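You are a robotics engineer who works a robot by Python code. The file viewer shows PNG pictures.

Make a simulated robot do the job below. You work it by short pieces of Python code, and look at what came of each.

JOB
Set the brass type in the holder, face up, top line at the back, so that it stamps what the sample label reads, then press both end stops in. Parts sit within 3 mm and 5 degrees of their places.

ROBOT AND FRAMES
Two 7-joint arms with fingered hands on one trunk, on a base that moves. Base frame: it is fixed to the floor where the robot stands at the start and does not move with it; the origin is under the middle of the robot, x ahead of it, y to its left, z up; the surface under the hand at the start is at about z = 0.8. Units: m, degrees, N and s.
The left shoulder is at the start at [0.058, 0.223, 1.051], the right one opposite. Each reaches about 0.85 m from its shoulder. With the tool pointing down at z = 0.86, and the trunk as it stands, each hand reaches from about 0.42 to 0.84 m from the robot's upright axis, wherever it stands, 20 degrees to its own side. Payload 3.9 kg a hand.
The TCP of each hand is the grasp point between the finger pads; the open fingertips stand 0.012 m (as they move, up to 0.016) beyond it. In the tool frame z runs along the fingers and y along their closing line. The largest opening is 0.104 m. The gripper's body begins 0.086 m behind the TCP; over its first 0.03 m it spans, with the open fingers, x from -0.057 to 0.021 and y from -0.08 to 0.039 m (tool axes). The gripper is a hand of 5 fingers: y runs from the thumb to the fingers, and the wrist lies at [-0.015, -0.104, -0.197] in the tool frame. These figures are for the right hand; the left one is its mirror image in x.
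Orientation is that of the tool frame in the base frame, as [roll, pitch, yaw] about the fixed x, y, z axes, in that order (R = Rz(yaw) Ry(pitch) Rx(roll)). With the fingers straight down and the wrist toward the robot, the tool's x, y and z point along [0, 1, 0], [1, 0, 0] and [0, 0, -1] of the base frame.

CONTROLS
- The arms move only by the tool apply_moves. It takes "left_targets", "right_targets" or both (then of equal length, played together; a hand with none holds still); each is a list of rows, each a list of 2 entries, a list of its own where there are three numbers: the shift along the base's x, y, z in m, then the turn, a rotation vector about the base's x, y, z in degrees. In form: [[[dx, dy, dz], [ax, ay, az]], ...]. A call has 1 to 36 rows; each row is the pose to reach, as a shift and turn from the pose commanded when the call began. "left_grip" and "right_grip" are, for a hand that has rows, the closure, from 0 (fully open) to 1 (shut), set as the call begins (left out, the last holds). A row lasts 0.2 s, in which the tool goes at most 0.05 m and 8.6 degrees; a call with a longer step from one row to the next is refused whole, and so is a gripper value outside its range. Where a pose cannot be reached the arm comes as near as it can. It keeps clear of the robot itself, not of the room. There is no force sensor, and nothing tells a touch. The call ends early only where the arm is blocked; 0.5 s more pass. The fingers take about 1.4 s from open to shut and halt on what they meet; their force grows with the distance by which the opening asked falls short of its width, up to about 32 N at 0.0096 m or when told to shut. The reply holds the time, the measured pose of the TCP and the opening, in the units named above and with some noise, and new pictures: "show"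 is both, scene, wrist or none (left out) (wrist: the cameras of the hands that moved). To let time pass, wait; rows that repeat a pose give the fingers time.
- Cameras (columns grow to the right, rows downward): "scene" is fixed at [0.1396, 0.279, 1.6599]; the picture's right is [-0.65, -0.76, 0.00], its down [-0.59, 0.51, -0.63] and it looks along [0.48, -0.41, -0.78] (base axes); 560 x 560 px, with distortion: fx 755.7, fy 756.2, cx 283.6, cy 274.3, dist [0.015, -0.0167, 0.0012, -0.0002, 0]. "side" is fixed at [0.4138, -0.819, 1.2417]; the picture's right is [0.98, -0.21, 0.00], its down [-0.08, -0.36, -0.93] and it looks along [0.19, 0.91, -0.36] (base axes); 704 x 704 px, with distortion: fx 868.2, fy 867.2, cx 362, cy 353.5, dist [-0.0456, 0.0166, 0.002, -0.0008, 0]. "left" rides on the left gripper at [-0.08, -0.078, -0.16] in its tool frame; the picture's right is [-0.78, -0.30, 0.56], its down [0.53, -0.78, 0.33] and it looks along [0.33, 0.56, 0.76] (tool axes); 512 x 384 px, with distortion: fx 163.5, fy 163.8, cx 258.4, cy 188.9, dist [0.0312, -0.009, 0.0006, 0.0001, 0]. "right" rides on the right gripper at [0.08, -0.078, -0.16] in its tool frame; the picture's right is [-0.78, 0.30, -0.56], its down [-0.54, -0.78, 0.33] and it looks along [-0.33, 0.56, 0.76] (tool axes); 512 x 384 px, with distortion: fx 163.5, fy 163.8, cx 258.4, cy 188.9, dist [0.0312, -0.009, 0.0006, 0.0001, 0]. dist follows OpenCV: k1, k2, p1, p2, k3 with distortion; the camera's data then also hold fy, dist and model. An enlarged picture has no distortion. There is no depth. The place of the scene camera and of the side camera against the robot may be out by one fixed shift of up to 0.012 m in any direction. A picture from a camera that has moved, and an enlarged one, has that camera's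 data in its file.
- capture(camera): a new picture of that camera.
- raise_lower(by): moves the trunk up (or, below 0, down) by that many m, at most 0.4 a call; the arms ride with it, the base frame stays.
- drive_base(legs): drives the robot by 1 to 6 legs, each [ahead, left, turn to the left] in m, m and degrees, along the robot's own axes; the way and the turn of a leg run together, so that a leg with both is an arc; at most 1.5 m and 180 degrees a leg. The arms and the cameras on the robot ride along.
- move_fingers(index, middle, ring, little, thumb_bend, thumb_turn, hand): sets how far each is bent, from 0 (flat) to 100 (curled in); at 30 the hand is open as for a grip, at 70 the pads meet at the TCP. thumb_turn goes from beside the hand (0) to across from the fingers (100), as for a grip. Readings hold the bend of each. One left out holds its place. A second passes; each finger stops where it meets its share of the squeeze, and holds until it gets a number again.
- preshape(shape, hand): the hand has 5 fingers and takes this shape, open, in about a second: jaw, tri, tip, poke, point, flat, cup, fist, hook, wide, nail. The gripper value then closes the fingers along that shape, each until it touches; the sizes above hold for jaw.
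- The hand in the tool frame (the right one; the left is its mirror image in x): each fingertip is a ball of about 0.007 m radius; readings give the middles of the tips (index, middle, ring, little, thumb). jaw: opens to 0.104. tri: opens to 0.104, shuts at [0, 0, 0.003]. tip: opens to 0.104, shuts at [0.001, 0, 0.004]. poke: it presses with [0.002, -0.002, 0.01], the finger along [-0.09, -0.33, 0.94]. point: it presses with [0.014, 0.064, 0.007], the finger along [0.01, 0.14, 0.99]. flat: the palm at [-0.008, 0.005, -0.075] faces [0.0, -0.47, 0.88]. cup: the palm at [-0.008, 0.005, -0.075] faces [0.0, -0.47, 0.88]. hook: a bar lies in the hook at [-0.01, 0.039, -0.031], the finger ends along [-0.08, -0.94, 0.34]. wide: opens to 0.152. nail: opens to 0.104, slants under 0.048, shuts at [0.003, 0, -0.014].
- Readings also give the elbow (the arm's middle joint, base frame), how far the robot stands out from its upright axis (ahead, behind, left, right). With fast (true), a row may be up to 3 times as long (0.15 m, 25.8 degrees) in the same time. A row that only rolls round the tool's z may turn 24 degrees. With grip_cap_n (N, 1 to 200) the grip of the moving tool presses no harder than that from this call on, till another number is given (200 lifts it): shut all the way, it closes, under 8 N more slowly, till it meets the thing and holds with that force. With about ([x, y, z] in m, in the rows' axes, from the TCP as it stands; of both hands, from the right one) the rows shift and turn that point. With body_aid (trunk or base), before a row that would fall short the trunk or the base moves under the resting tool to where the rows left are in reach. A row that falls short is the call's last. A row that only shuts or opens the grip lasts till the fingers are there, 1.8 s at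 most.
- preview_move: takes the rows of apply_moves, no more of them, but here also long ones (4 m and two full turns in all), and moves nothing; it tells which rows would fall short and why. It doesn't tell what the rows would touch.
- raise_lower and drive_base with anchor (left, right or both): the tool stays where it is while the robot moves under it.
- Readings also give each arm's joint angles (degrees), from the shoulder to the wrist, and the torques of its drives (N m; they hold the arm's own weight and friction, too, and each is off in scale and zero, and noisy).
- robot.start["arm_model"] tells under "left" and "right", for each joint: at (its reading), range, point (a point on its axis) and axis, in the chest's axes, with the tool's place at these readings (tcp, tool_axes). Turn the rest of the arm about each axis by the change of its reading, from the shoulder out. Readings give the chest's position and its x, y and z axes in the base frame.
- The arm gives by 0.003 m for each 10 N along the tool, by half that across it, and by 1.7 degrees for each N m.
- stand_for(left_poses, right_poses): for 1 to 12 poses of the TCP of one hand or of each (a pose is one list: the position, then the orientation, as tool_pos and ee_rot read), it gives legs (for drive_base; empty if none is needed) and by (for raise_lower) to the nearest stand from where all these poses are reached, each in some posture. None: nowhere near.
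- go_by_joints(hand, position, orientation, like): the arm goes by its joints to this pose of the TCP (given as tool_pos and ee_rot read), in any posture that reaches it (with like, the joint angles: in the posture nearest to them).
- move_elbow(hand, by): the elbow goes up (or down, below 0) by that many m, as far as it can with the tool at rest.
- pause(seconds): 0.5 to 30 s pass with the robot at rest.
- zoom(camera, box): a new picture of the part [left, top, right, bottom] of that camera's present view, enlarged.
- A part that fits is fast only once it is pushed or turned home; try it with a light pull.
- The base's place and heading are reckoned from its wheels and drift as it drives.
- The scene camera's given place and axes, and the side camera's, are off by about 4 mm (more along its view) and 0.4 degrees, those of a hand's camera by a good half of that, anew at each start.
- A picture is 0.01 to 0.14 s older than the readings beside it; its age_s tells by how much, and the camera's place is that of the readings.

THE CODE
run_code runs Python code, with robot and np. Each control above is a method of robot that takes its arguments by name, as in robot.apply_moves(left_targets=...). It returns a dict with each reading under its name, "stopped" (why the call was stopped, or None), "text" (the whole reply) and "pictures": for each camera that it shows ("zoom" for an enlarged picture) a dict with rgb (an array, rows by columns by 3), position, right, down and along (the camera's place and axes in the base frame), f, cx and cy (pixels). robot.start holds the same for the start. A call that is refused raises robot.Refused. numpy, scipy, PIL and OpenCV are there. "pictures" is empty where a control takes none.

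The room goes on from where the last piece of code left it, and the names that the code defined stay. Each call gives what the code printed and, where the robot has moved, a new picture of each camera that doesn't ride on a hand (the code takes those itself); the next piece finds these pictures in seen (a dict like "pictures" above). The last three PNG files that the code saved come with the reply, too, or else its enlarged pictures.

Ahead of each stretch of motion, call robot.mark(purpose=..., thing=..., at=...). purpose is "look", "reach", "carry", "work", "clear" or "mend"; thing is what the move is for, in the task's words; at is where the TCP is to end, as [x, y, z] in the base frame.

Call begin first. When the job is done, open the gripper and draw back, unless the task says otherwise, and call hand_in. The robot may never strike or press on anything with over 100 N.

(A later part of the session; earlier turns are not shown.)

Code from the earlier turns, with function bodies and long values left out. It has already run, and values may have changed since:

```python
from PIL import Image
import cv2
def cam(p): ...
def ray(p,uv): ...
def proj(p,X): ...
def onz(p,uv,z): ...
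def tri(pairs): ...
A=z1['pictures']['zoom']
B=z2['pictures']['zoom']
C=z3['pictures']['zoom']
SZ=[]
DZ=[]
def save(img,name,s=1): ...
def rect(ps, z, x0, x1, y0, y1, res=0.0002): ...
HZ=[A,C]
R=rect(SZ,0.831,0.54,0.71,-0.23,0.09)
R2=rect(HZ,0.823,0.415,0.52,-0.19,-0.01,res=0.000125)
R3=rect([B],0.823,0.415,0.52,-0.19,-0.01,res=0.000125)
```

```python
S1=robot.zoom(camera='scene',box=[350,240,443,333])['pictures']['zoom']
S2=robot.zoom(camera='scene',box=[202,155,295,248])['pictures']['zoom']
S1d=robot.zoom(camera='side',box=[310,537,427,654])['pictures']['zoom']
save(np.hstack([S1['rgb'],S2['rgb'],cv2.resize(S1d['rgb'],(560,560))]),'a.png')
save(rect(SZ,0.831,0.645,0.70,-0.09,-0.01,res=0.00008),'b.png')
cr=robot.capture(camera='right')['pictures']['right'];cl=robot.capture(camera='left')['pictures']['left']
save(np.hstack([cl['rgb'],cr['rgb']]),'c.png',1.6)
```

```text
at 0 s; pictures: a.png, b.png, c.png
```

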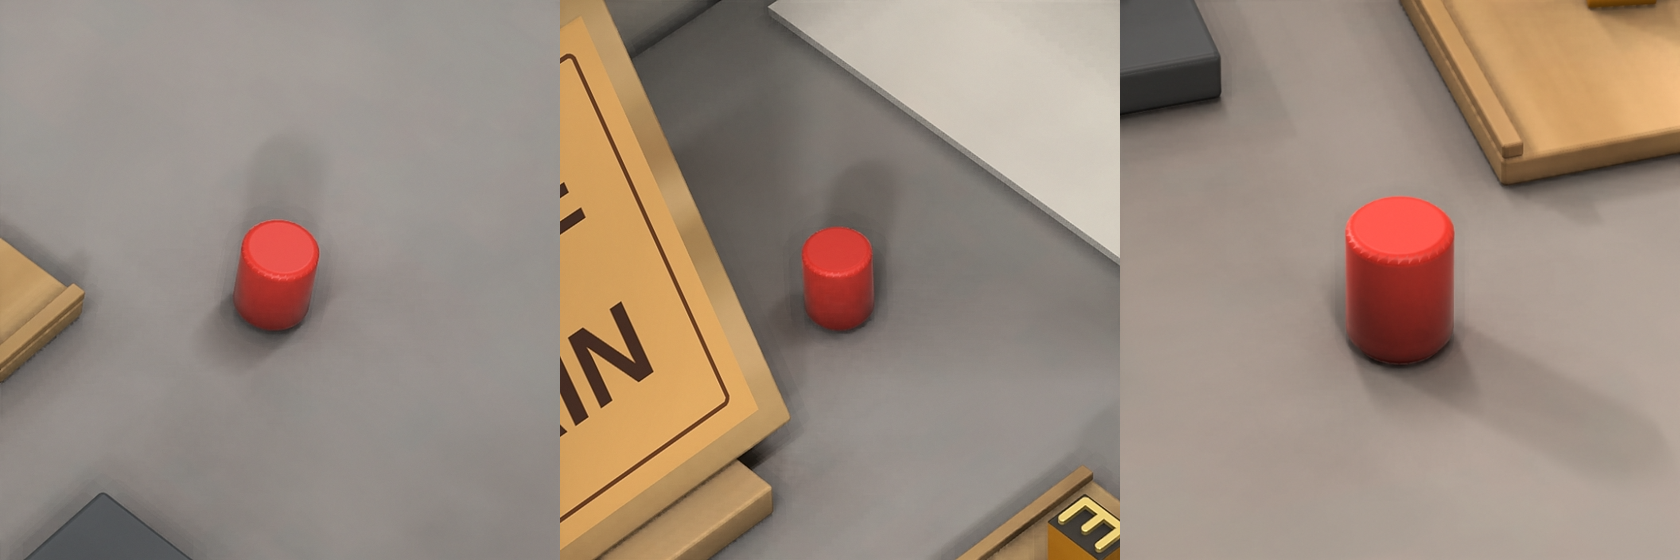

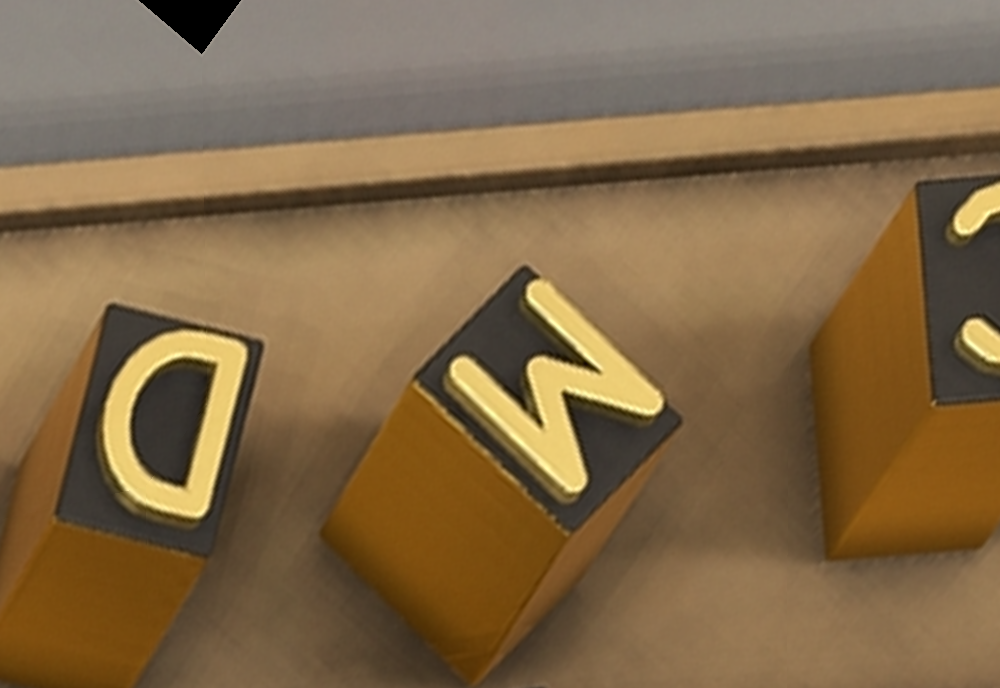

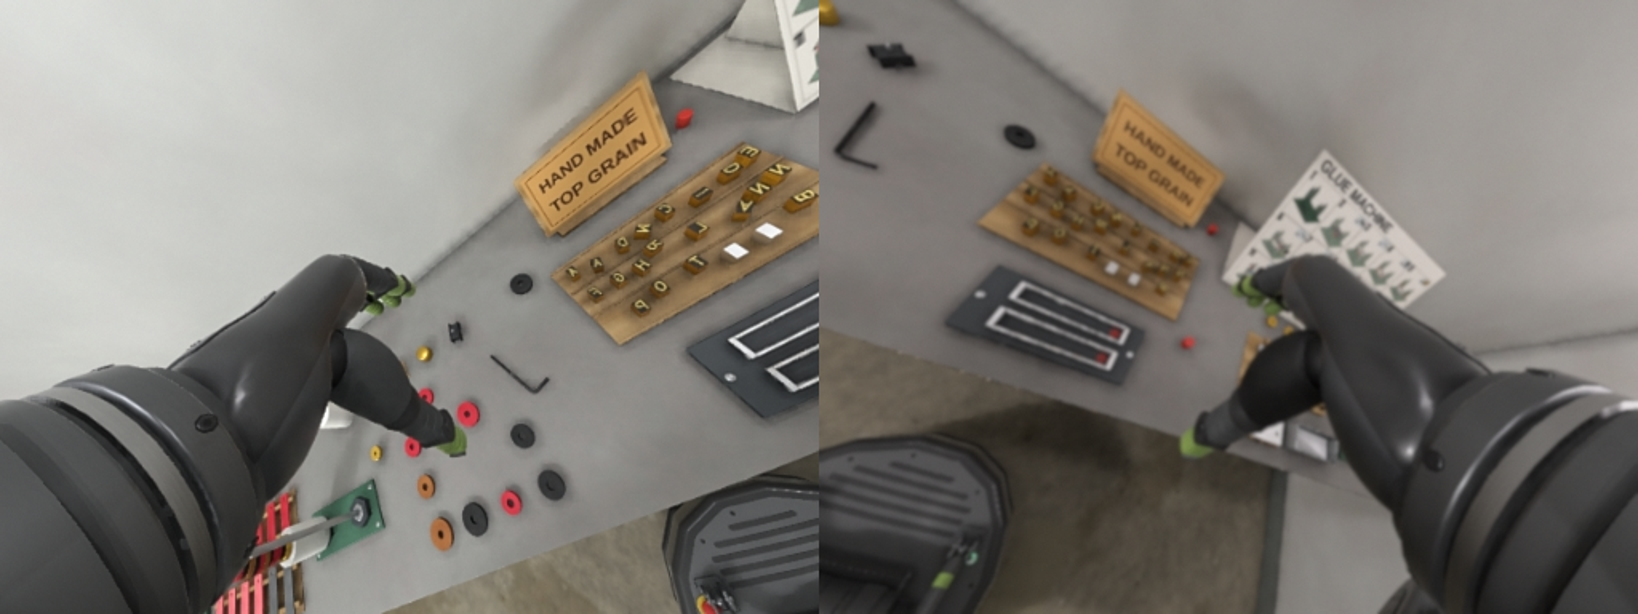

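```python
from scipy.spatial.transform import Rotation as Rot
from scipy.optimize import least_squares
cor=dict(A1=[(145,181),(208,177),(215,265),(151,270)],A2=[(331,210),(392,226),(368,311),(306,294)],D1=[(544,172),(606,187),(583,272),(523,257)],
M=[(710,156),(773,218),(727,264),(665,202)],I=[(1056,174),(1143,169),(1147,233),(1059,238)],D2=[(1268,128),(1358,131),(1355,195),(1266,192)],
E=[(1410,79),(1473,75),(1479,163),(1416,168)],G=[(343,408),(408,403),(414,491),(350,496)],H=[(497,410),(561,400),(576,488),(512,498)],
R=[(631,335),(718,325),(727,389),(639,399)],A3=[(1171,384),(1212,433),(1144,490),(1103,441)],N1=[(1247,336),(1310,331),(1317,420),(1254,425)],
N2=[(1389,292),(1452,284),(1464,372),(1401,381)],P=[(318,656),(382,655),(383,743),(319,744)],O=[(486,593),(550,597),(542,686),(479,681)],
T=[(720,563),(785,556),(795,644),(731,652)],S1=[(900,610),(963,608),(966,695),(903,697)],S2=[(1081,596),(1144,590),(1151,677),(1089,683)],
F=[(162,422),(227,419),(234,506),(169,510)],C=[(867,123),(931,118),(937,207),(874,212)],L=[(886,364),(950,360),(956,449),(892,453)],B=[(1319,519),(1407,528),(1400,592),(1312,583)])
guess=dict(M=-137,I=90,D2=90,R=97,A3=133,B=90)
PC={}
for k,c in cor.items():
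    c=np.array(c,float);W=np.c_[0.71-c[:,1]*2e-4,0.09-c[:,0]*2e-4]
    e1=(W[1]-W[0]+W[2]-W[3])/2;e2=(W[0]-W[3]+W[1]-W[2])/2
    lo,sh=(e1,e2) if np.linalg.norm(e1)>np.linalg.norm(e2) else (e2,e1)
    g=guess.get(k,0)
    a=(np.degrees(np.arctan2(lo[1],lo[0]))-g+90)%180-90+g
    b=(np.degrees(np.arctan2(sh[1],sh[0]))+90-g+90)%180-90+g
    PC[k]=dict(xy=W.mean(0),th=0.65*a+0.35*b,W=W)
    print(k,W.mean(0),round(a,1),round(b,1),round(np.linalg.norm(lo)*1e3,2),round(np.linalg.norm(sh)*1e3,2))
st1,r=tri([(S1,(281,247)),(S1d,((1400-1120)*704/560,227*704/560))]);print('stop1 top',st1,r)
print('stop2 top',onz(S2,(838-560,249),st1[2]))
print('dia',77/S1['f']*np.linalg.norm(st1-S1['position']),108*704/560/S1d['f']*np.linalg.norm(st1-S1d['position']))
print('stop1 bottom',tri([(S1,(272,298)),(S1d,((1400-1120)*704/560,331*704/560))]))
r=robot.preview_move(right_targets=[[[0.04,0.15,-0.22],[0,0,4.6]],[[0.0,0.18,-0.24],[0,0,4.6]],[[0.0,0.05,-0.24],[0,0,4.6]],[[0.24,0.0,-0.24],[0,0,4.6]],[[0.23,0.27,-0.24],[0,0,4.6]],[[0.18,0.07,-0.24],[0,0,90]],[[0.18,0.07,-0.24],[0,0,133]]])
print(r['text'])
r=robot.preview_move(right_targets=[[[0.22,0.15,-0.22],[0,0,0]],[[0.22,0.15,-0.24],[0,0,-45]],[[0.22,0.15,-0.24],[0,0,-90]],[[0.22,0.15,-0.24],[0,0,-137]]])
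print(r['text'])
r=robot.preview_move(left_targets=[[[0.12,-0.27,-0.27],[0,0,0]],[[0.12,-0.27,-0.29],[0,0,-45]],[[0.12,-0.27,-0.29],[0,0,-90]],[[0.12,-0.27,-0.29],[0,0,-137]],[[-0.06,-0.29,-0.29],[0,0,4.6]]])
print(r['text'])
```

```text
A1 [0.6653 0.054 ] 4.2 4.1 17.75 12.73
A2 [0.6579 0.0201] -16.2 -15.0 17.6 12.73
D1 [ 0.6656 -0.0228] -14.5 -13.8 17.56 12.56
M [ 0.668  -0.0538] -134.8 -134.7 17.61 12.94
I [ 0.6693 -0.1303] 93.3 93.1 17.53 12.82
D2 [ 0.6777 -0.1724] 88.1 87.8 17.91 12.81
E [ 0.6857 -0.1989] 3.9 4.1 17.74 12.63
G [0.6201 0.0142] 4.2 4.4 17.65 12.94
H [ 0.6202 -0.0173] 9.7 8.9 17.85 12.96
R [ 0.6376 -0.0458] 96.5 97.6 17.61 12.91
A3 [ 0.6226 -0.1415] 130.0 129.9 17.75 12.78
N1 [ 0.6344 -0.1664] 4.5 4.5 17.85 12.64
N2 [ 0.6435 -0.1953] 7.7 7.7 17.86 12.71
P [0.5701 0.0199] 0.7 0.9 17.6 12.8
O [ 0.5821 -0.0129] -4.8 -4.1 17.76 12.73
T [ 0.5892 -0.0616] 6.8 6.6 17.82 12.99
S1 [ 0.5795 -0.0966] 2.0 1.8 17.41 12.61
S2 [ 0.5827 -0.1333] 4.9 5.5 17.46 12.56
F [0.6171 0.0504] 4.6 3.1 17.56 13.02
C [ 0.677  -0.0905] 4.2 4.5 17.85 12.74
L [ 0.6287 -0.0942] 3.9 3.6 17.84 12.82
B [ 0.5989 -0.1819] 84.2 83.8 17.69 12.88
stop1 top [ 0.5367 -0.2681  0.8268] [0.0006415283230706339, 0.0006415283230706199]
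stop2 top [[ 0.8023 -0.2133  0.8268]]
dia 0.018147584438223004 0.01837196588384471
stop1 bottom (array([ 0.5368, -0.2686,  0.8066]), [0.0008063869405423939, 0.0008063869405425377])
right hand would fall short: row 6, 7 (row 6: joint 7 at its end (1 is at the shoulder); short by 0.113 m and 47.0 degrees; the last pose is in reach with the trunk moved by -0.05 m; with body_aid the robot looks for a place from which the rows are in reach)
right fingertips at the last pose, as now bent (base frame): [[0.575, -0.104, 0.831], [0.587, -0.091, 0.83], [0.6, -0.08, 0.834], [0.612, -0.071, 0.853], [0.659, -0.185, 0.832]]
right hand would fall short: row 3, 4 (row 3: the arm is stretched; short by 0.001 m and 7.0 degrees; no clear posture reaches the last pose from here; it does with the base 0.1 m ahead and 0.0 to the left and the trunk moved by -0.15; with body_aid the robot looks for a place from which the rows are in reach)
right fingertips at the last pose, as now bent (base frame): [[0.621, -0.106, 0.831], [0.609, -0.094, 0.83], [0.597, -0.082, 0.834], [0.588, -0.069, 0.853], [0.702, -0.022, 0.832]]
left hand would fall short: row 3, 4, 5 (row 3: the arm is stretched; short by 0.001 m and 6.0 degrees; another posture of the arm reaches the last pose; with body_aid the robot looks for a place from which the rows are in reach)
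left fingertips at the last pose, as now bent (base frame): [[0.54, -0.075, 0.829], [0.54, -0.058, 0.828], [0.539, -0.041, 0.832], [0.535, -0.026, 0.851], [0.423, -0.079, 0.829]]
at 0 s; pictures: scene, side
```

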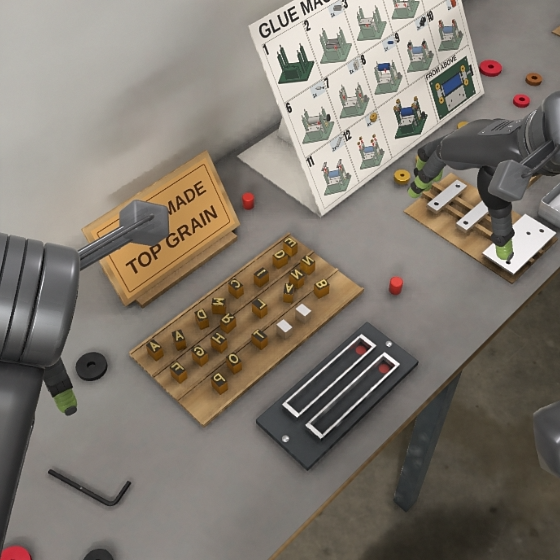

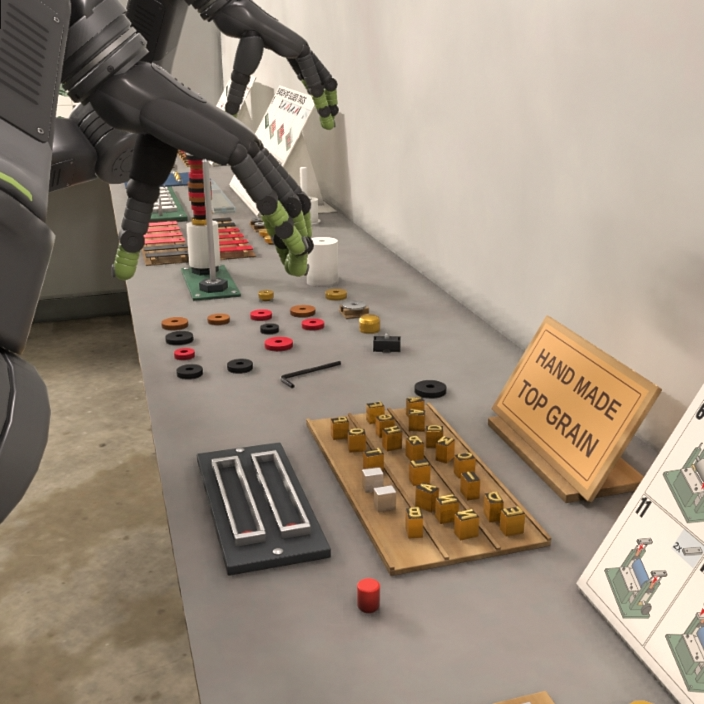

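```python
import inspect
def Rm(rpy): return Rot.from_euler('xyz',rpy,degrees=True).as_matrix()
def tips(r,h='right'):
    return np.array(r[h+'_tool_pos'])+np.array(r[h+'_fingertips'])@Rm(r[h+'_ee_rot']).T
s0=robot.start
def zoom_at(camname,X,half=None,base=None):
    p=base or robot.start['pictures'][camname]
    uv=proj(p,X)[0];h,w=p['rgb'].shape[:2]
    hx=half or w/12+0.3;hy=hx*h/w
    cx=np.clip(uv[0],hx,w-hx);cy=np.clip(uv[1],hy,h-hy)
    return robot.zoom(camera=camname,box=[int(round(cx-hx)),int(round(cy-hy)),int(round(cx-hx))+int(round(2*hx)),int(round(cy-hy))+int(round(2*hy))])['pictures']['zoom']
def circ(p,X,rad,img=None,col=(255,0,255)):
    img=p['rgb'].copy() if img is None else img
    for x in np.array(X).reshape(-1,3):
        uv=proj(p,x)[0];rr=rad*p['f']/((x-p['position'])@p['along'])
        cv2.circle(img,(int(uv[0]*16),int(uv[1]*16)),int(rr*16),col,1,cv2.LINE_AA,4)
    return img
T=tips(s0);print(T)
ims=[]
for c in('scene','side'):
    for i in (4,0):
        p=zoom_at(c,T[i]);ims.append(cv2.resize(circ(p,T,0.007),(600,600)))
save(np.vstack([np.hstack(ims[:2]),np.hstack(ims[2:])]),'a.png')
```

```text
[[ 0.4985 -0.2061  1.072 ]
 [ 0.4988 -0.223   1.0716]
 [ 0.4992 -0.2401  1.0762]
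 [ 0.4961 -0.2551  1.0942]
 [ 0.381  -0.2114  1.073 ]]
at 0 s; pictures: a.png
```

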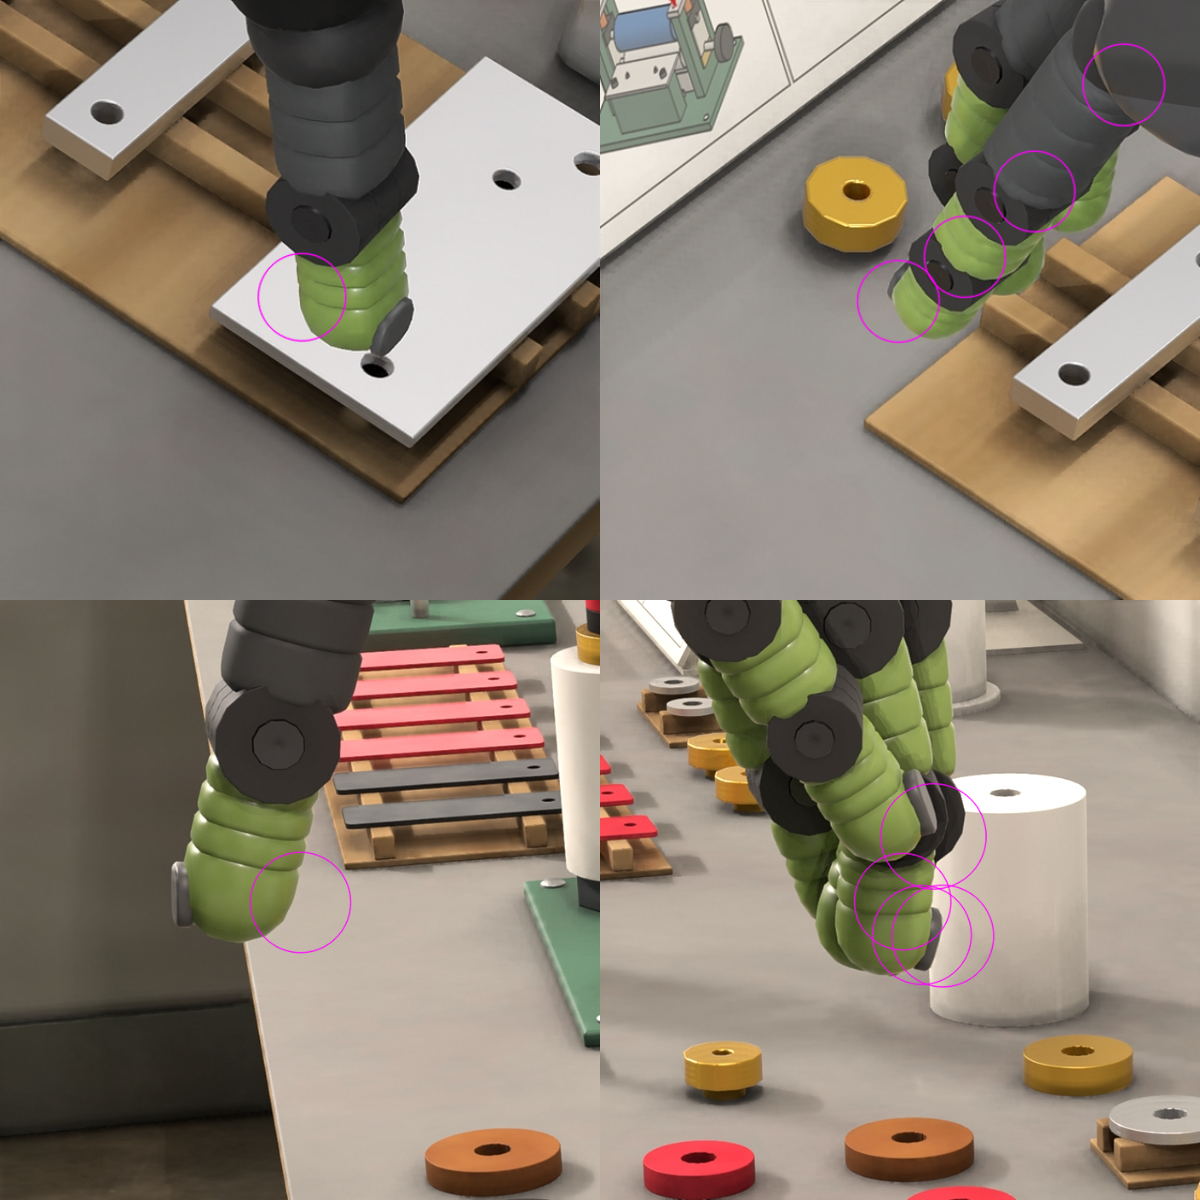

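```python
AM=s0['arm_model']
CH0=(np.array(s0['chest position']),np.array(s0['chest axes']).T)
def fk(h,q,ch=CH0,full=False):
    m=AM[h];Rr=np.eye(3);t=np.zeros(3);pts=[]
    for i in range(7):
        a=np.array(m['axis'][i]);a/=np.linalg.norm(a);p=np.array(m['point'][i])
        pts.append(ch[0]+ch[1]@(Rr@p+t))
        Ri=Rot.from_rotvec(a*np.radians(q[i]-m['at'][i])).as_matrix()
        t=Rr@(p-Ri@p)+t;Rr=Rr@Ri
    P=ch[0]+ch[1]@(Rr@np.array(m['tcp'])+t);Rt=ch[1]@Rr@np.array(m['tool_axes']).T
    return (P,Rt,np.array(pts)) if full else (P,Rt)
print(fk('right',AM['right']['at']),fk('left',AM['left']['at']))
def Rt(phi,tilt=0):
    return Rot.from_euler('z',phi,degrees=True).as_matrix()@Rm([180,0,90])@Rot.from_euler('y',tilt,degrees=True).as_matrix()
def ik(h,P,Rd,q0,ch=CH0):
    rg=np.array(AM[h]['range'])
    def f(q):
        p,r=fk(h,q,ch);return np.r_[(p-P)*1000,np.degrees(Rot.from_matrix(r@Rd.T).as_rotvec())*3,(q-q0)*0.002]
    s=least_squares(f,np.clip(q0,rg[:,0]+.1,rg[:,1]-.1),bounds=(rg[:,0],rg[:,1]),max_nfev=60)
    return s.x,np.linalg.norm(s.fun[:6])
def eul(Rr): return list(Rot.from_matrix(Rr).as_euler('xyz',degrees=True))
for h in('right','left'):
  for nm,P in (('holder',[0.49,-0.09,0.83]),('A3',[0.63,-0.14,0.825]),('M',[0.675,-0.05,0.825])):
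    out=[]
    for phi in range(-180,180,30):
        pose=[list(P)+eul(Rt(phi))]
        r=robot.stand_for(**{h+'_poses':pose})
        if h=='right' and nm=='holder' and phi==-180: print(r)
        out.append((phi,r.get('legs'),r.get('by')))
    print(h,nm,out)
```

```text
(array([ 0.425 , -0.2111,  1.08  ]), array([[ 0.001 ,  0.9999,  0.013 ],
       [ 1.    , -0.0009, -0.0029],
       [-0.0029,  0.013 , -0.9999]])) (array([0.5272, 0.2167, 1.1289]), array([[-0.0012,  0.9999,  0.0132],
       [ 1.    ,  0.0012,  0.0025],
       [ 0.0025,  0.0133, -0.9998]]))
{'stopped': None, 'text': 'legs: [[0.075, 0.0, 0.0]]\nby: 0.0', 'legs': [[0.075, 0.0, 0.0]], 'by': 0.0, 'pictures': {}}
right holder [(-180, [[0.075, 0.0, 0.0]], 0.0), (-150, [[0.075, 0.0, 0.0]], 0.0), (-120, [], -0.1), (-90, [], 0.0), (-60, [], 0.0), (-30, [], 0.0), (0, [], 0.0), (30, [], 0.0), (60, [], 0.0), (90, [], 0.0), (120, [], 0.0), (150, [], -0.1)]
right A3 [(-180, [[0.15, 0.0, 0.0]], -0.1), (-150, [[0.15, 0.0, 0.0]], -0.1), (-120, [[0.15, 0.0, 0.0]], 0.0), (-90, [[0.075, 0.075, 0.0]], 0.0), (-60, [], -0.1), (-30, [], 0.0), (0, [], 0.0), (30, [], 0.0), (60, [], -0.1), (90, [[0.075, 0.0, 0.0]], -0.1), (120, [[0.15, 0.0, 0.0]], 0.0), (150, [[0.15, 0.0, 0.0]], -0.1)]
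right M [(-180, [[0.225, 0.15, 0.0]], 0.0), (-150, [[0.225, 0.075, 0.0]], 0.0), (-120, [[0.15, 0.075, 0.0]], -0.1), (-90, [[0.15, 0.075, 0.0]], 0.0), (-60, [[0.075, 0.0, 0.0]], -0.1), (-30, [[0.075, 0.0, 0.0]], 0.0), (0, [], -0.1), (30, [], -0.1), (60, [[0.075, 0.075, 0.0]], 0.0), (90, [[0.15, 0.0, 0.0]], 0.0), (120, [[0.15, 0.0, 0.0]], -0.1), (150, [[0.225, 0.075, 0.0]], 0.0)]
left holder [(-180, [[0.075, -0.075, 0.0]], -0.1), (-150, [[0.075, -0.075, 0.0]], 0.0), (-120, [[0.075, 0.0, 0.0]], 0.0), (-90, [], 0.0), (-60, [], 0.0), (-30, [], 0.0), (0, [], 0.0), (30, [], 0.0), (60, [[0.0, -0.075, 0.0]], 0.0), (90, [[0.075, -0.075, 0.0]], 0.0), (120, [[0.075, -0.075, 0.0]], -0.1), (150, [[0.075, -0.075, 0.0]], -0.1)]
left A3 [(-180, [[0.225, -0.15, 0.0]], 0.0), (-150, [[0.225, -0.15, 0.0]], 0.0), (-120, [[0.15, -0.15, 0.0]], 0.0), (-90, [[0.075, -0.075, 0.0]], -0.1), (-60, [[0.075, -0.075, 0.0]], 0.0), (-30, [[0.075, -0.075, 0.0]], 0.0), (0, [[0.075, -0.075, 0.0]], 0.0), (30, [[0.075, -0.075, 0.0]], -0.1), (60, [[0.15, -0.15, 0.0]], 0.0), (90, [[0.15, -0.15, 0.0]], -0.1), (120, [[0.225, -0.15, 0.0]], 0.0), (150, [[0.3, -0.075, 0.0]], 0.0)]
left M [(-180, [[0.225, -0.075, 0.0]], -0.1), (-150, [[0.225, -0.15, 0.0]], 0.0), (-120, [[0.15, -0.075, 0.0]], -0.1), (-90, [[0.15, -0.075, 0.0]], 0.0), (-60, [[0.075, 0.0, 0.0]], -0.1), (-30, [[0.075, 0.0, 0.0]], 0.0), (0, [[0.075, -0.075, 0.0]], 0.0), (30, [[0.075, -0.075, 0.0]], 0.0), (60, [[0.15, -0.075, 0.0]], 0.0), (90, [[0.15, -0.15, 0.0]], 0.0), (120, [[0.225, -0.15, 0.0]], 0.0), (150, [[0.3, -0.075, 0.0]], 0.0)]
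at 0 s; pictures: scene, side
```

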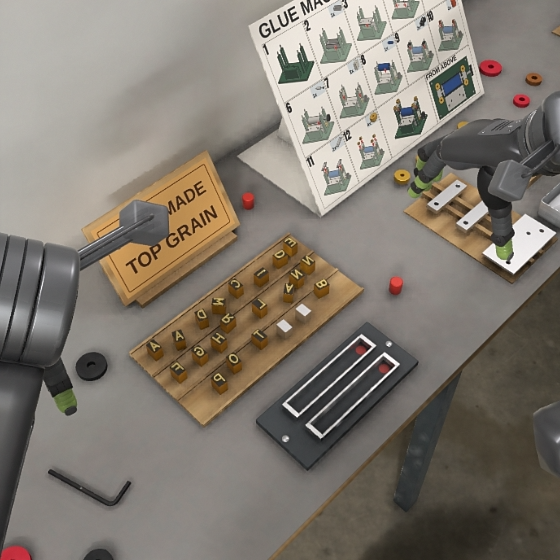

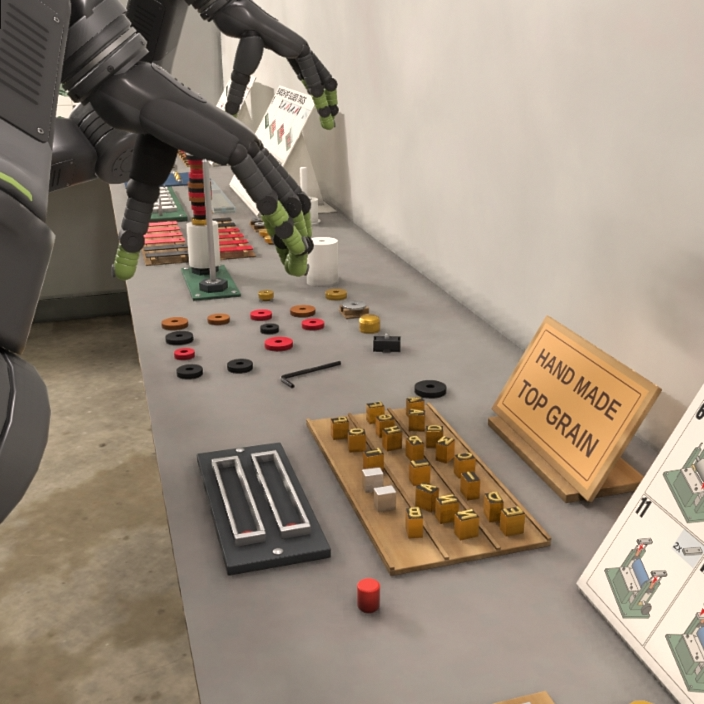

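```python
def chest(dx,dz,pitch):
    return (np.array([0.0309+0.015+dx,0.0006,1.0582-0.005+dz]),Rot.from_euler('y',pitch,degrees=True).as_matrix())
q0=np.array(AM['right']['at']);qf=q0.copy();qf[4]+=180;qf[5]*=-1;qf[6]+=180
for ch,nm in((chest(0,0,10.35),'now'),(chest(0.07,-0.12,25),'low?')):
  for qq,n2 in((q0,'cur'),(qf,'flip')):
    print(nm,n2)
    for pn,P,phs in(('hold',[0.49,-0.09,0.83],(5,30,60,95)),('hold',[0.455,-0.09,0.83],(5,-30,-60,-85)),('A3',[0.63,-0.14,0.825],(0,45,90,130)),('M',[0.675,-0.05,0.825],(0,-45,-90,-135))):
        q=qq.copy()
        for ph in phs:
            q,e=ik('right',np.array(P),Rt(ph),q,ch)
            print('  ',pn,ph,np.round(q),round(e,1),fk('right',q,ch,True)[2][3])
```

```text
now cur
   hold 5 [  91.   39.  -85.  123. -132.   86. -101.] 0.0 [ 0.3364 -0.4123  1.01  ]
   hold 30 [ 105.   45. -100.  122. -120.   59. -124.] 0.0 [ 0.3148 -0.4413  1.0657]
   hold 60 [ 114.   46. -112.  113.  -90.   39. -172.] 1.1 [ 0.3067 -0.4443  1.1005]
   hold 95 [ 138.   29. -147.  120. -103.    6. -172.] 68.2 [ 0.3095 -0.3727  1.2143]
   hold 5 [  95.   40.  -89.  130. -131.   88.  -94.] 0.0 [ 0.3349 -0.4165  1.0244]
   hold -30 [  96.   27.  -90.  124. -125.  111.  -60.] 0.0 [ 0.3714 -0.3534  1.0258]
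   hold -60 [ 104.   18.  -98.  112. -106.  115.  -29.] 0.0 [ 0.3874 -0.3072  1.0684]
   hold -85 [ 107.   14. -102.  101.  -90.  115.  -10.] 0.0 [ 0.3915 -0.2818  1.0859]
   A3 0 [  83.   34.  -71.   94. -134.   79. -124.] 0.0 [ 0.3426 -0.3914  0.9724]
   A3 45 [ 108.   40. -107.   88.  -90.   41. -172.] 12.7 [ 0.3337 -0.4165  1.0792]
   A3 90 [ 130.   30. -147.  100. -107.    2. -172.] 99.7 [ 0.3306 -0.3749  1.1769]
   A3 130 [  95.    5. -147.    2. -164. -109. -124.] 61.3 [ 0.3961 -0.2416  1.004 ]
   M 0 [  87.   17.  -74.   75. -136.   77. -124.] 0.0 [ 0.3834 -0.2998  0.9811]
   M -45 [  93.    3.  -82.   58. -137.   98.  -85.] 0.0 [ 0.3973 -0.2198  1.0094]
   M -90 [  98.  -22.  -93.    7. -121.  102.  -65.] 12.1 [ 0.3679 -0.0826  1.0345]
   M -135 [ 100.  -18. -105.    7.  -90.  109.  -24.] 52.4 [ 0.3768 -0.1027  1.0417]
now flip
   hold 5 [ 85.  38. -77. 123.  46. -91.  75.] 0.0 [ 0.3335 -0.4087  0.9816]
   hold 30 [ 84.  45. -76. 122.  56. -72.  47.] 0.0 [ 0.31   -0.4392  0.9857]
   hold 60 [ 82.  47. -71. 113.  78. -63.   4.] 0.0 [ 0.3009 -0.4469  0.9788]
   hold 95 [ 84.  41. -72.  98. 104. -71. -43.] 0.0 [ 0.3226 -0.4234  0.9823]
   hold 5 [ 80.  38. -73. 130.  44. -97.  77.] 0.0 [ 0.3275 -0.4084  0.9602]
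   hold -30 [  91.   27.  -85.  124.   52. -115.  117.] 0.0 [ 0.3694 -0.3525  1.0031]
   hold -60 [ 104.   18.  -98.  112.   74. -115.  151.] 0.0 [ 0.3875 -0.3071  1.0685]
   hold -85 [ 107.   14. -102.  101.   90. -115.  170.] 0.0 [ 0.3915 -0.2818  1.0859]
   A3 0 [ 81.  34. -68.  94.  45. -80.  55.] 0.0 [ 0.342  -0.3891  0.965 ]
   A3 45 [ 80.  37. -63.  84.  75. -66.  -4.] 0.0 [ 0.3307 -0.4049  0.9622]
   A3 90 [ 85.  26. -62.  56. 100. -84. -64.] 0.0 [ 0.365  -0.3522  0.9791]
   A3 130 [  97.    2.  -81.    7.  112. -108. -120.] 4.3 [ 0.3991 -0.2164  1.0344]
   M 0 [ 86.  17. -73.  75.  44. -78.  56.] 0.0 [ 0.3831 -0.2991  0.979 ]
   M -45 [  89.    2.  -75.   58.   36. -100.   93.] 0.0 [ 0.395  -0.2163  0.9929]
   M -90 [  97.  -22.  -84.    7.   49. -102.  115.] 12.2 [ 0.3679 -0.0826  1.0345]
   M -135 [  97.  -18.  -68.    7.   51. -111.  155.] 52.5 [ 0.3768 -0.1027  1.0417]
low? cur
   hold 5 [ 112.   35.  -63.  132. -113.  109.  -99.] 0.0 [ 0.4176 -0.3951  0.9183]
   hold 30 [ 110.   43.  -61.  131. -106.   91. -126.] 0.0 [ 0.3886 -0.4347  0.9116]
   hold 60 [ 110.   48.  -62.  124.  -89.   76. -164.] 0.0 [ 0.3692 -0.4556  0.9105]
   hold 95 [  92.   27.  -35.  121.  -90.  106. -172.] 71.6 [ 0.4198 -0.3613  0.8235]
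   hold 5 [ 113.   34.  -62.  138. -109.  112.  -92.] 0.0 [ 0.4202 -0.3907  0.9241]
   hold -30 [134.  26. -84. 131. -94. 115. -50.] 0.0 [ 0.4241 -0.3462  1.024 ]
   hold -60 [142.  18. -95. 121. -78. 115. -23.] 0.0 [ 0.419  -0.3057  1.0686]
   hold -85 [ 145.   15. -100.  111.  -65.  115.   -4.] 0.0 [ 0.4177 -0.2852  1.0806]
   A3 0 [ 111.   38.  -66.  107. -121.   95. -119.] 0.0 [ 0.4071 -0.4108  0.9111]
   A3 45 [ 118.   47.  -77.   99.  -90.   69. -171.] 0.0 [ 0.3774 -0.4465  0.94  ]
   A3 90 [ 166.   35. -147.  117.  -95.   11. -172.] 109.4 [ 0.3216 -0.4004  1.126 ]
   A3 130 [ 129.    8. -147.   22. -164. -115. -114.] 63.0 [ 0.4575 -0.2597  0.9876]
   M 0 [ 117.   23.  -76.   91. -121.   90. -116.] 0.0 [ 0.448  -0.3298  0.9404]
   M -45 [ 122.    9.  -83.   76. -121.  112.  -77.] 0.0 [ 0.4615 -0.2555  0.9679]
   M -90 [ 134.   -8. -111.   44.  -86.  115.  -48.] 0.0 [ 0.4442 -0.1582  1.0208]
   M -135 [ 137.  -16. -147.   27.  -37.  115.  -19.] 26.3 [ 0.4323 -0.1202  1.0248]
low? flip
   hold 5 [ 112.   35.  -63.  132.   67. -109.   82.] 0.0 [ 0.4175 -0.3952  0.9187]
   hold 30 [105.  41. -56. 131.  73. -95.  53.] 0.0 [ 0.3944 -0.426   0.8919]
   hold 60 [ 99.  43. -49. 124.  87. -86.  16.] 0.0 [ 0.382  -0.4361  0.8675]
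   hold 95 [ 96.  38. -46. 111. 104. -92. -23.] 0.0 [ 0.3983 -0.4108  0.8515]
   hold 5 [ 111.   33.  -60.  138.   70. -114.   88.] 0.0 [ 0.4227 -0.3865  0.9151]
   hold -30 [ 134.   26.  -84.  131.   86. -115.  130.] 0.0 [ 0.4241 -0.3461  1.0241]
   hold -60 [ 142.   18.  -95.  121.  102. -115.  157.] 0.0 [ 0.419  -0.3057  1.0686]
   hold -85 [ 152.   13. -107.  111.  118. -108.  172.] 0.0 [ 0.3991 -0.2763  1.112 ]
   A3 0 [106.  36. -60. 107.  56. -99.  59.] 0.0 [ 0.411  -0.4031  0.8914]
   A3 45 [100.  40. -50.  99.  78. -85.   7.] 0.0 [ 0.3951 -0.4201  0.867 ]
   A3 90 [102.  32. -48.  77.  99. -97. -44.] 0.0 [ 0.4211 -0.382   0.8712]
   A3 130 [ 112.   22.  -60.   54.  110. -114.  -86.] 0.0 [ 0.4496 -0.3271  0.9169]
   M 0 [115.  22. -72.  91.  56. -93.  63.] 0.0 [ 0.4497 -0.3264  0.928 ]
   M -45 [ 122.    9.  -83.   76.   59. -112.  103.] 0.0 [ 0.4616 -0.2553  0.9673]
   M -90 [ 134.   -8. -111.   44.   94. -115.  132.] 0.0 [ 0.4442 -0.1581  1.0209]
   M -135 [ 137.  -16. -147.   27.  143. -115.  161.] 26.4 [ 0.4323 -0.1202  1.0248]
at 0 s; pictures: none, as the robot has not moved
```

```python
r=robot.preview_move(right_targets=[[[0.37,0.0,-0.255],[0,0,0]]]);print(r['text'])
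r=robot.preview_move(right_targets=[[[0.05,0.14,-0.245],[0,0,90]],[[0.05,0.14,-0.245],[0,0,175]]]);print(r['text'])
LZ=zoom_at('left',[0.48,-0.05,0.815],half=60);LZ2=zoom_at('left',[0.63,-0.07,0.82],half=75)
RZ=zoom_at('right',[0.48,-0.09,0.815],half=60)
LZ3=zoom_at('left',[0.80,-0.2,0.82],half=60)
print(LZ['rgb'].shape)
save(np.vstack([np.hstack([LZ['rgb'],LZ2['rgb']]),np.hstack([RZ['rgb'],LZ3['rgb']])]),'a.png',1.5)
sc=robot.capture(camera='scene')['pictures']['scene']
save(rect([sc],0.8066,0.38,0.95,-0.6,0.15,res=0.0006),'b.png')
```

```text
right hand would fall short: row 1 (row 1: joint 7 at its end (1 is at the shoulder); short by 0.021 m and 0.0 degrees; the last pose is in reach with the trunk moved by -0.05 m; with body_aid the robot looks for a place from which the rows are in reach)
right fingertips at the last pose, as now bent (base frame): [[0.867, -0.206, 0.816], [0.868, -0.223, 0.815], [0.868, -0.24, 0.819], [0.866, -0.255, 0.838], [0.75, -0.212, 0.817]]
right hand would fall short: row 1, 2 (row 1: joint 7 at its end (1 is at the shoulder); short by 0.105 m and 35.0 degrees; another posture of the arm reaches the last pose; with body_aid the robot looks for a place from which the rows are in reach)
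right fingertips at the last pose, as now bent (base frame): [[0.431, -0.073, 0.826], [0.431, -0.056, 0.825], [0.433, -0.039, 0.829], [0.436, -0.024, 0.848], [0.548, -0.077, 0.827]]
(384, 512, 3)
at 0 s; pictures: scene, side, a.png, b.png
```

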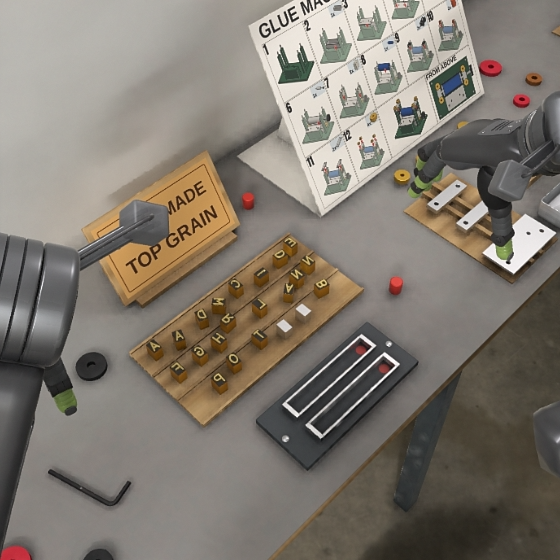

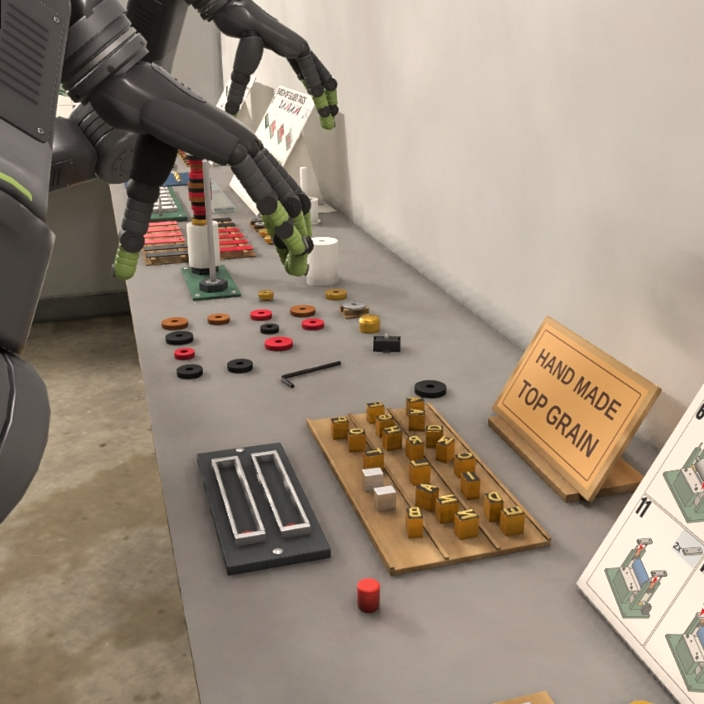

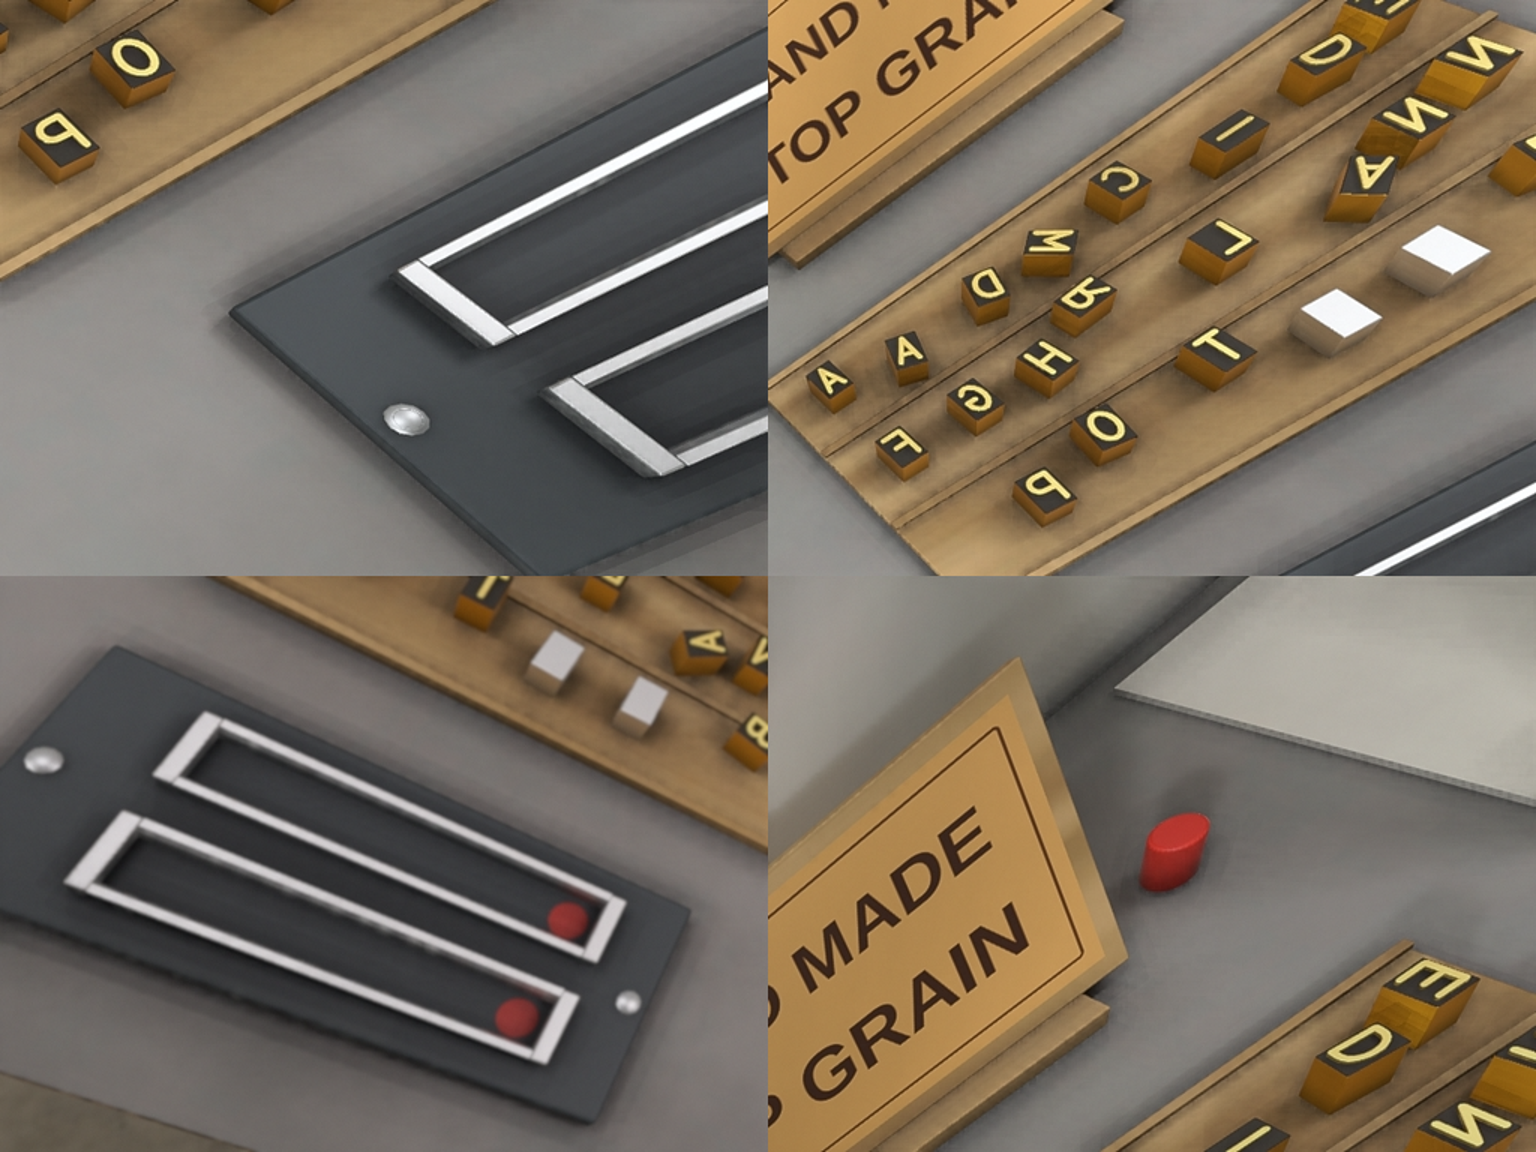

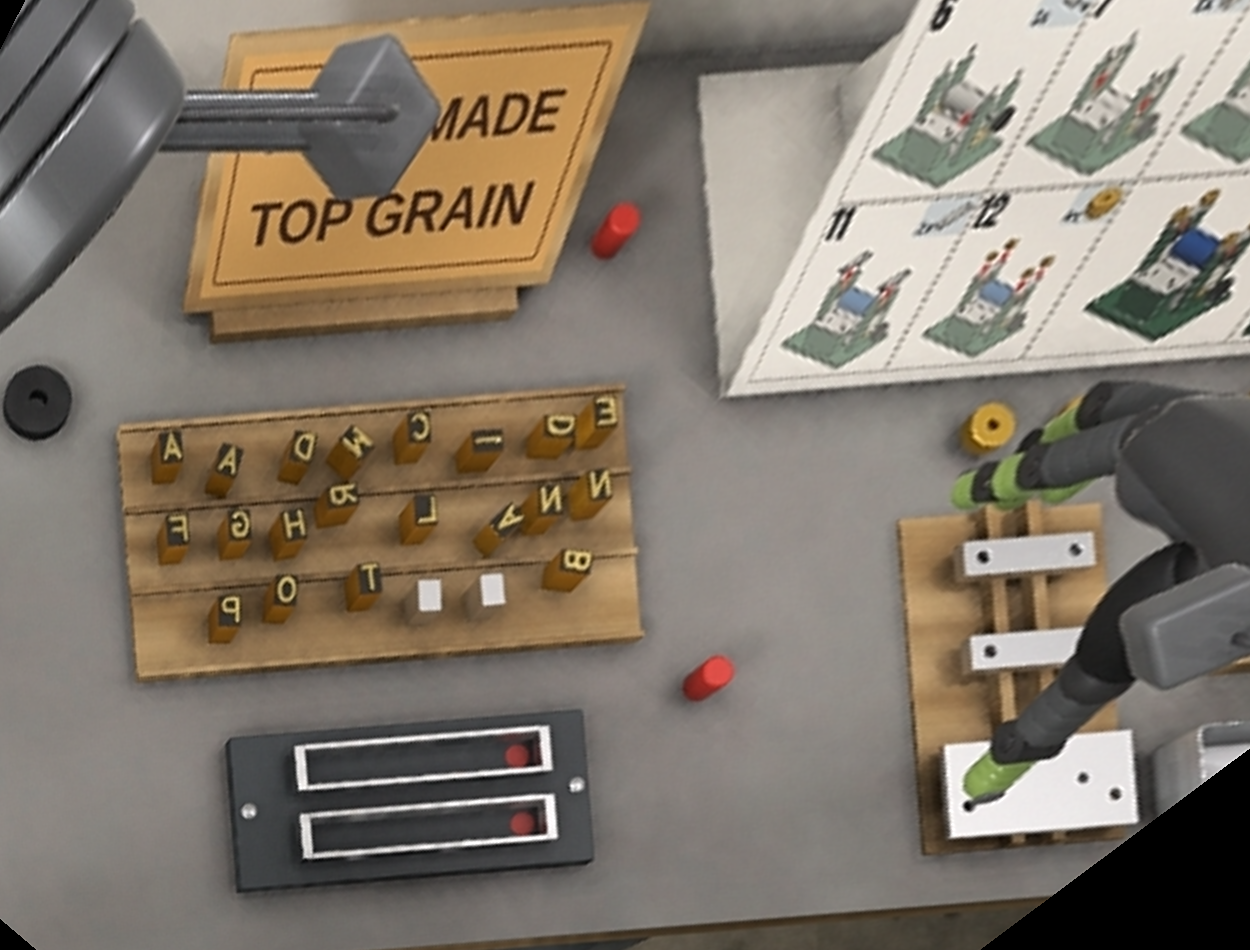

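```python
robot.mark(purpose='reach',thing='brass type E',at=[0.694,-0.195,0.87])
r=robot.raise_lower(by=-0.07);print(r['text'])
r=robot.preshape(shape='tip',hand='right');print(r['text'])
last=r
```

```text
time_s: 1.5
left_tool_pos: [0.5421, 0.2171, 1.0541]
left_ee_rot: [179.8, -0.4, 90.1]
left_width: 0.1034
left_shape: jaw
left_bend: [30.0, 30.0, 30.0, 30.0, 30.0, 97.0]
left_fingertips: [[-0.0057, 0.0582, 0.0032], [0.0107, 0.0592, 0.0038], [0.0283, 0.0594, 0.0001], [0.0431, 0.0573, -0.0193], [-0.0003, -0.0588, 0.0021]]
left_joint angles: [117.4, 39.6, -47.2, 99.8, 71.7, -116.9, 47.8]
left_joint torques: [13.55, 0.06, 5.51, -1.23, -0.56, 0.72, 0.0]
left_elbow: [0.345, 0.4195, 1.0295]
right_tool_pos: [0.4403, -0.2119, 1.0058]
right_ee_rot: [179.8, 0.2, 89.9]
right_width: 0.1035
right_shape: jaw
right_bend: [30.0, 30.0, 30.0, 30.0, 30.0, 97.0]
right_fingertips: [[0.006, 0.0585, 0.0033], [-0.0109, 0.0588, 0.0037], [-0.028, 0.0593, -0.0008], [-0.0431, 0.0562, -0.0188], [0.0005, -0.059, 0.0021]]
right_joint angles: [117.8, 50.9, -47.9, 124.5, -92.5, 116.5, -113.1]
right_joint torques: [9.69, -0.55, 3.6, -2.47, -0.61, -0.56, 0.16]
right_elbow: [0.3035, -0.4676, 1.024]
trunk travel left (down, up): [-0.105, 0.286]
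robot x, y, heading: [-0.0011, 0.0002, 0.1]
stands out: [0.618, 0.439, 0.501, 0.544]
chest position: [0.0645, -0.0001, 0.9802]
chest axes: [[0.955, 0.0, -0.2965], [0.0, 1.0, 0.0001], [0.2965, -0.0001, 0.955]]
time_s: 2.4
left_tool_pos: [0.5438, 0.2171, 1.0524]
left_ee_rot: [179.9, -0.4, 90.1]
left_width: 0.1034
left_shape: jaw
left_bend: [30.0, 30.0, 30.0, 30.0, 30.0, 97.0]
left_fingertips: [[-0.0057, 0.0582, 0.0032], [0.0107, 0.0592, 0.0038], [0.0283, 0.0594, 0.0001], [0.0431, 0.0573, -0.0193], [-0.0003, -0.0588, 0.0021]]
left_joint angles: [117.4, 39.6, -47.2, 99.7, 71.6, -116.8, 47.8]
left_joint torques: [14.17, -0.39, 6.0, -0.5, -0.46, 0.61, 0.05]
left_elbow: [0.3451, 0.4189, 1.032]
right_tool_pos: [0.4411, -0.2118, 1.0048]
right_ee_rot: [-180.0, 0.3, 89.8]
right_width: 0.1034
right_shape: tip
right_bend: [31.0, 90.0, 93.0, 92.0, 30.0, 97.0]
right_fingertips: [[0.0012, 0.0578, 0.0033], [-0.0093, -0.0047, -0.0424], [-0.0252, -0.0068, -0.0517], [-0.0371, -0.0082, -0.0558], [0.0005, -0.059, 0.0021]]
right_joint angles: [117.7, 50.9, -48.0, 124.5, -92.6, 116.4, -113.2]
right_joint torques: [10.12, -1.11, 3.9, -2.32, -0.51, -0.46, 0.19]
right_elbow: [0.3022, -0.4666, 1.0233]
trunk travel left (down, up): [-0.105, 0.286]
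robot x, y, heading: [-0.0011, 0.0002, 0.1]
stands out: [0.62, 0.438, 0.501, 0.544]
chest position: [0.067, -0.0003, 0.9804]
chest axes: [[0.9547, 0.0, -0.2976], [0.0, 1.0, 0.0002], [0.2976, -0.0001, 0.9547]]
at 2 s; pictures: scene, side
```

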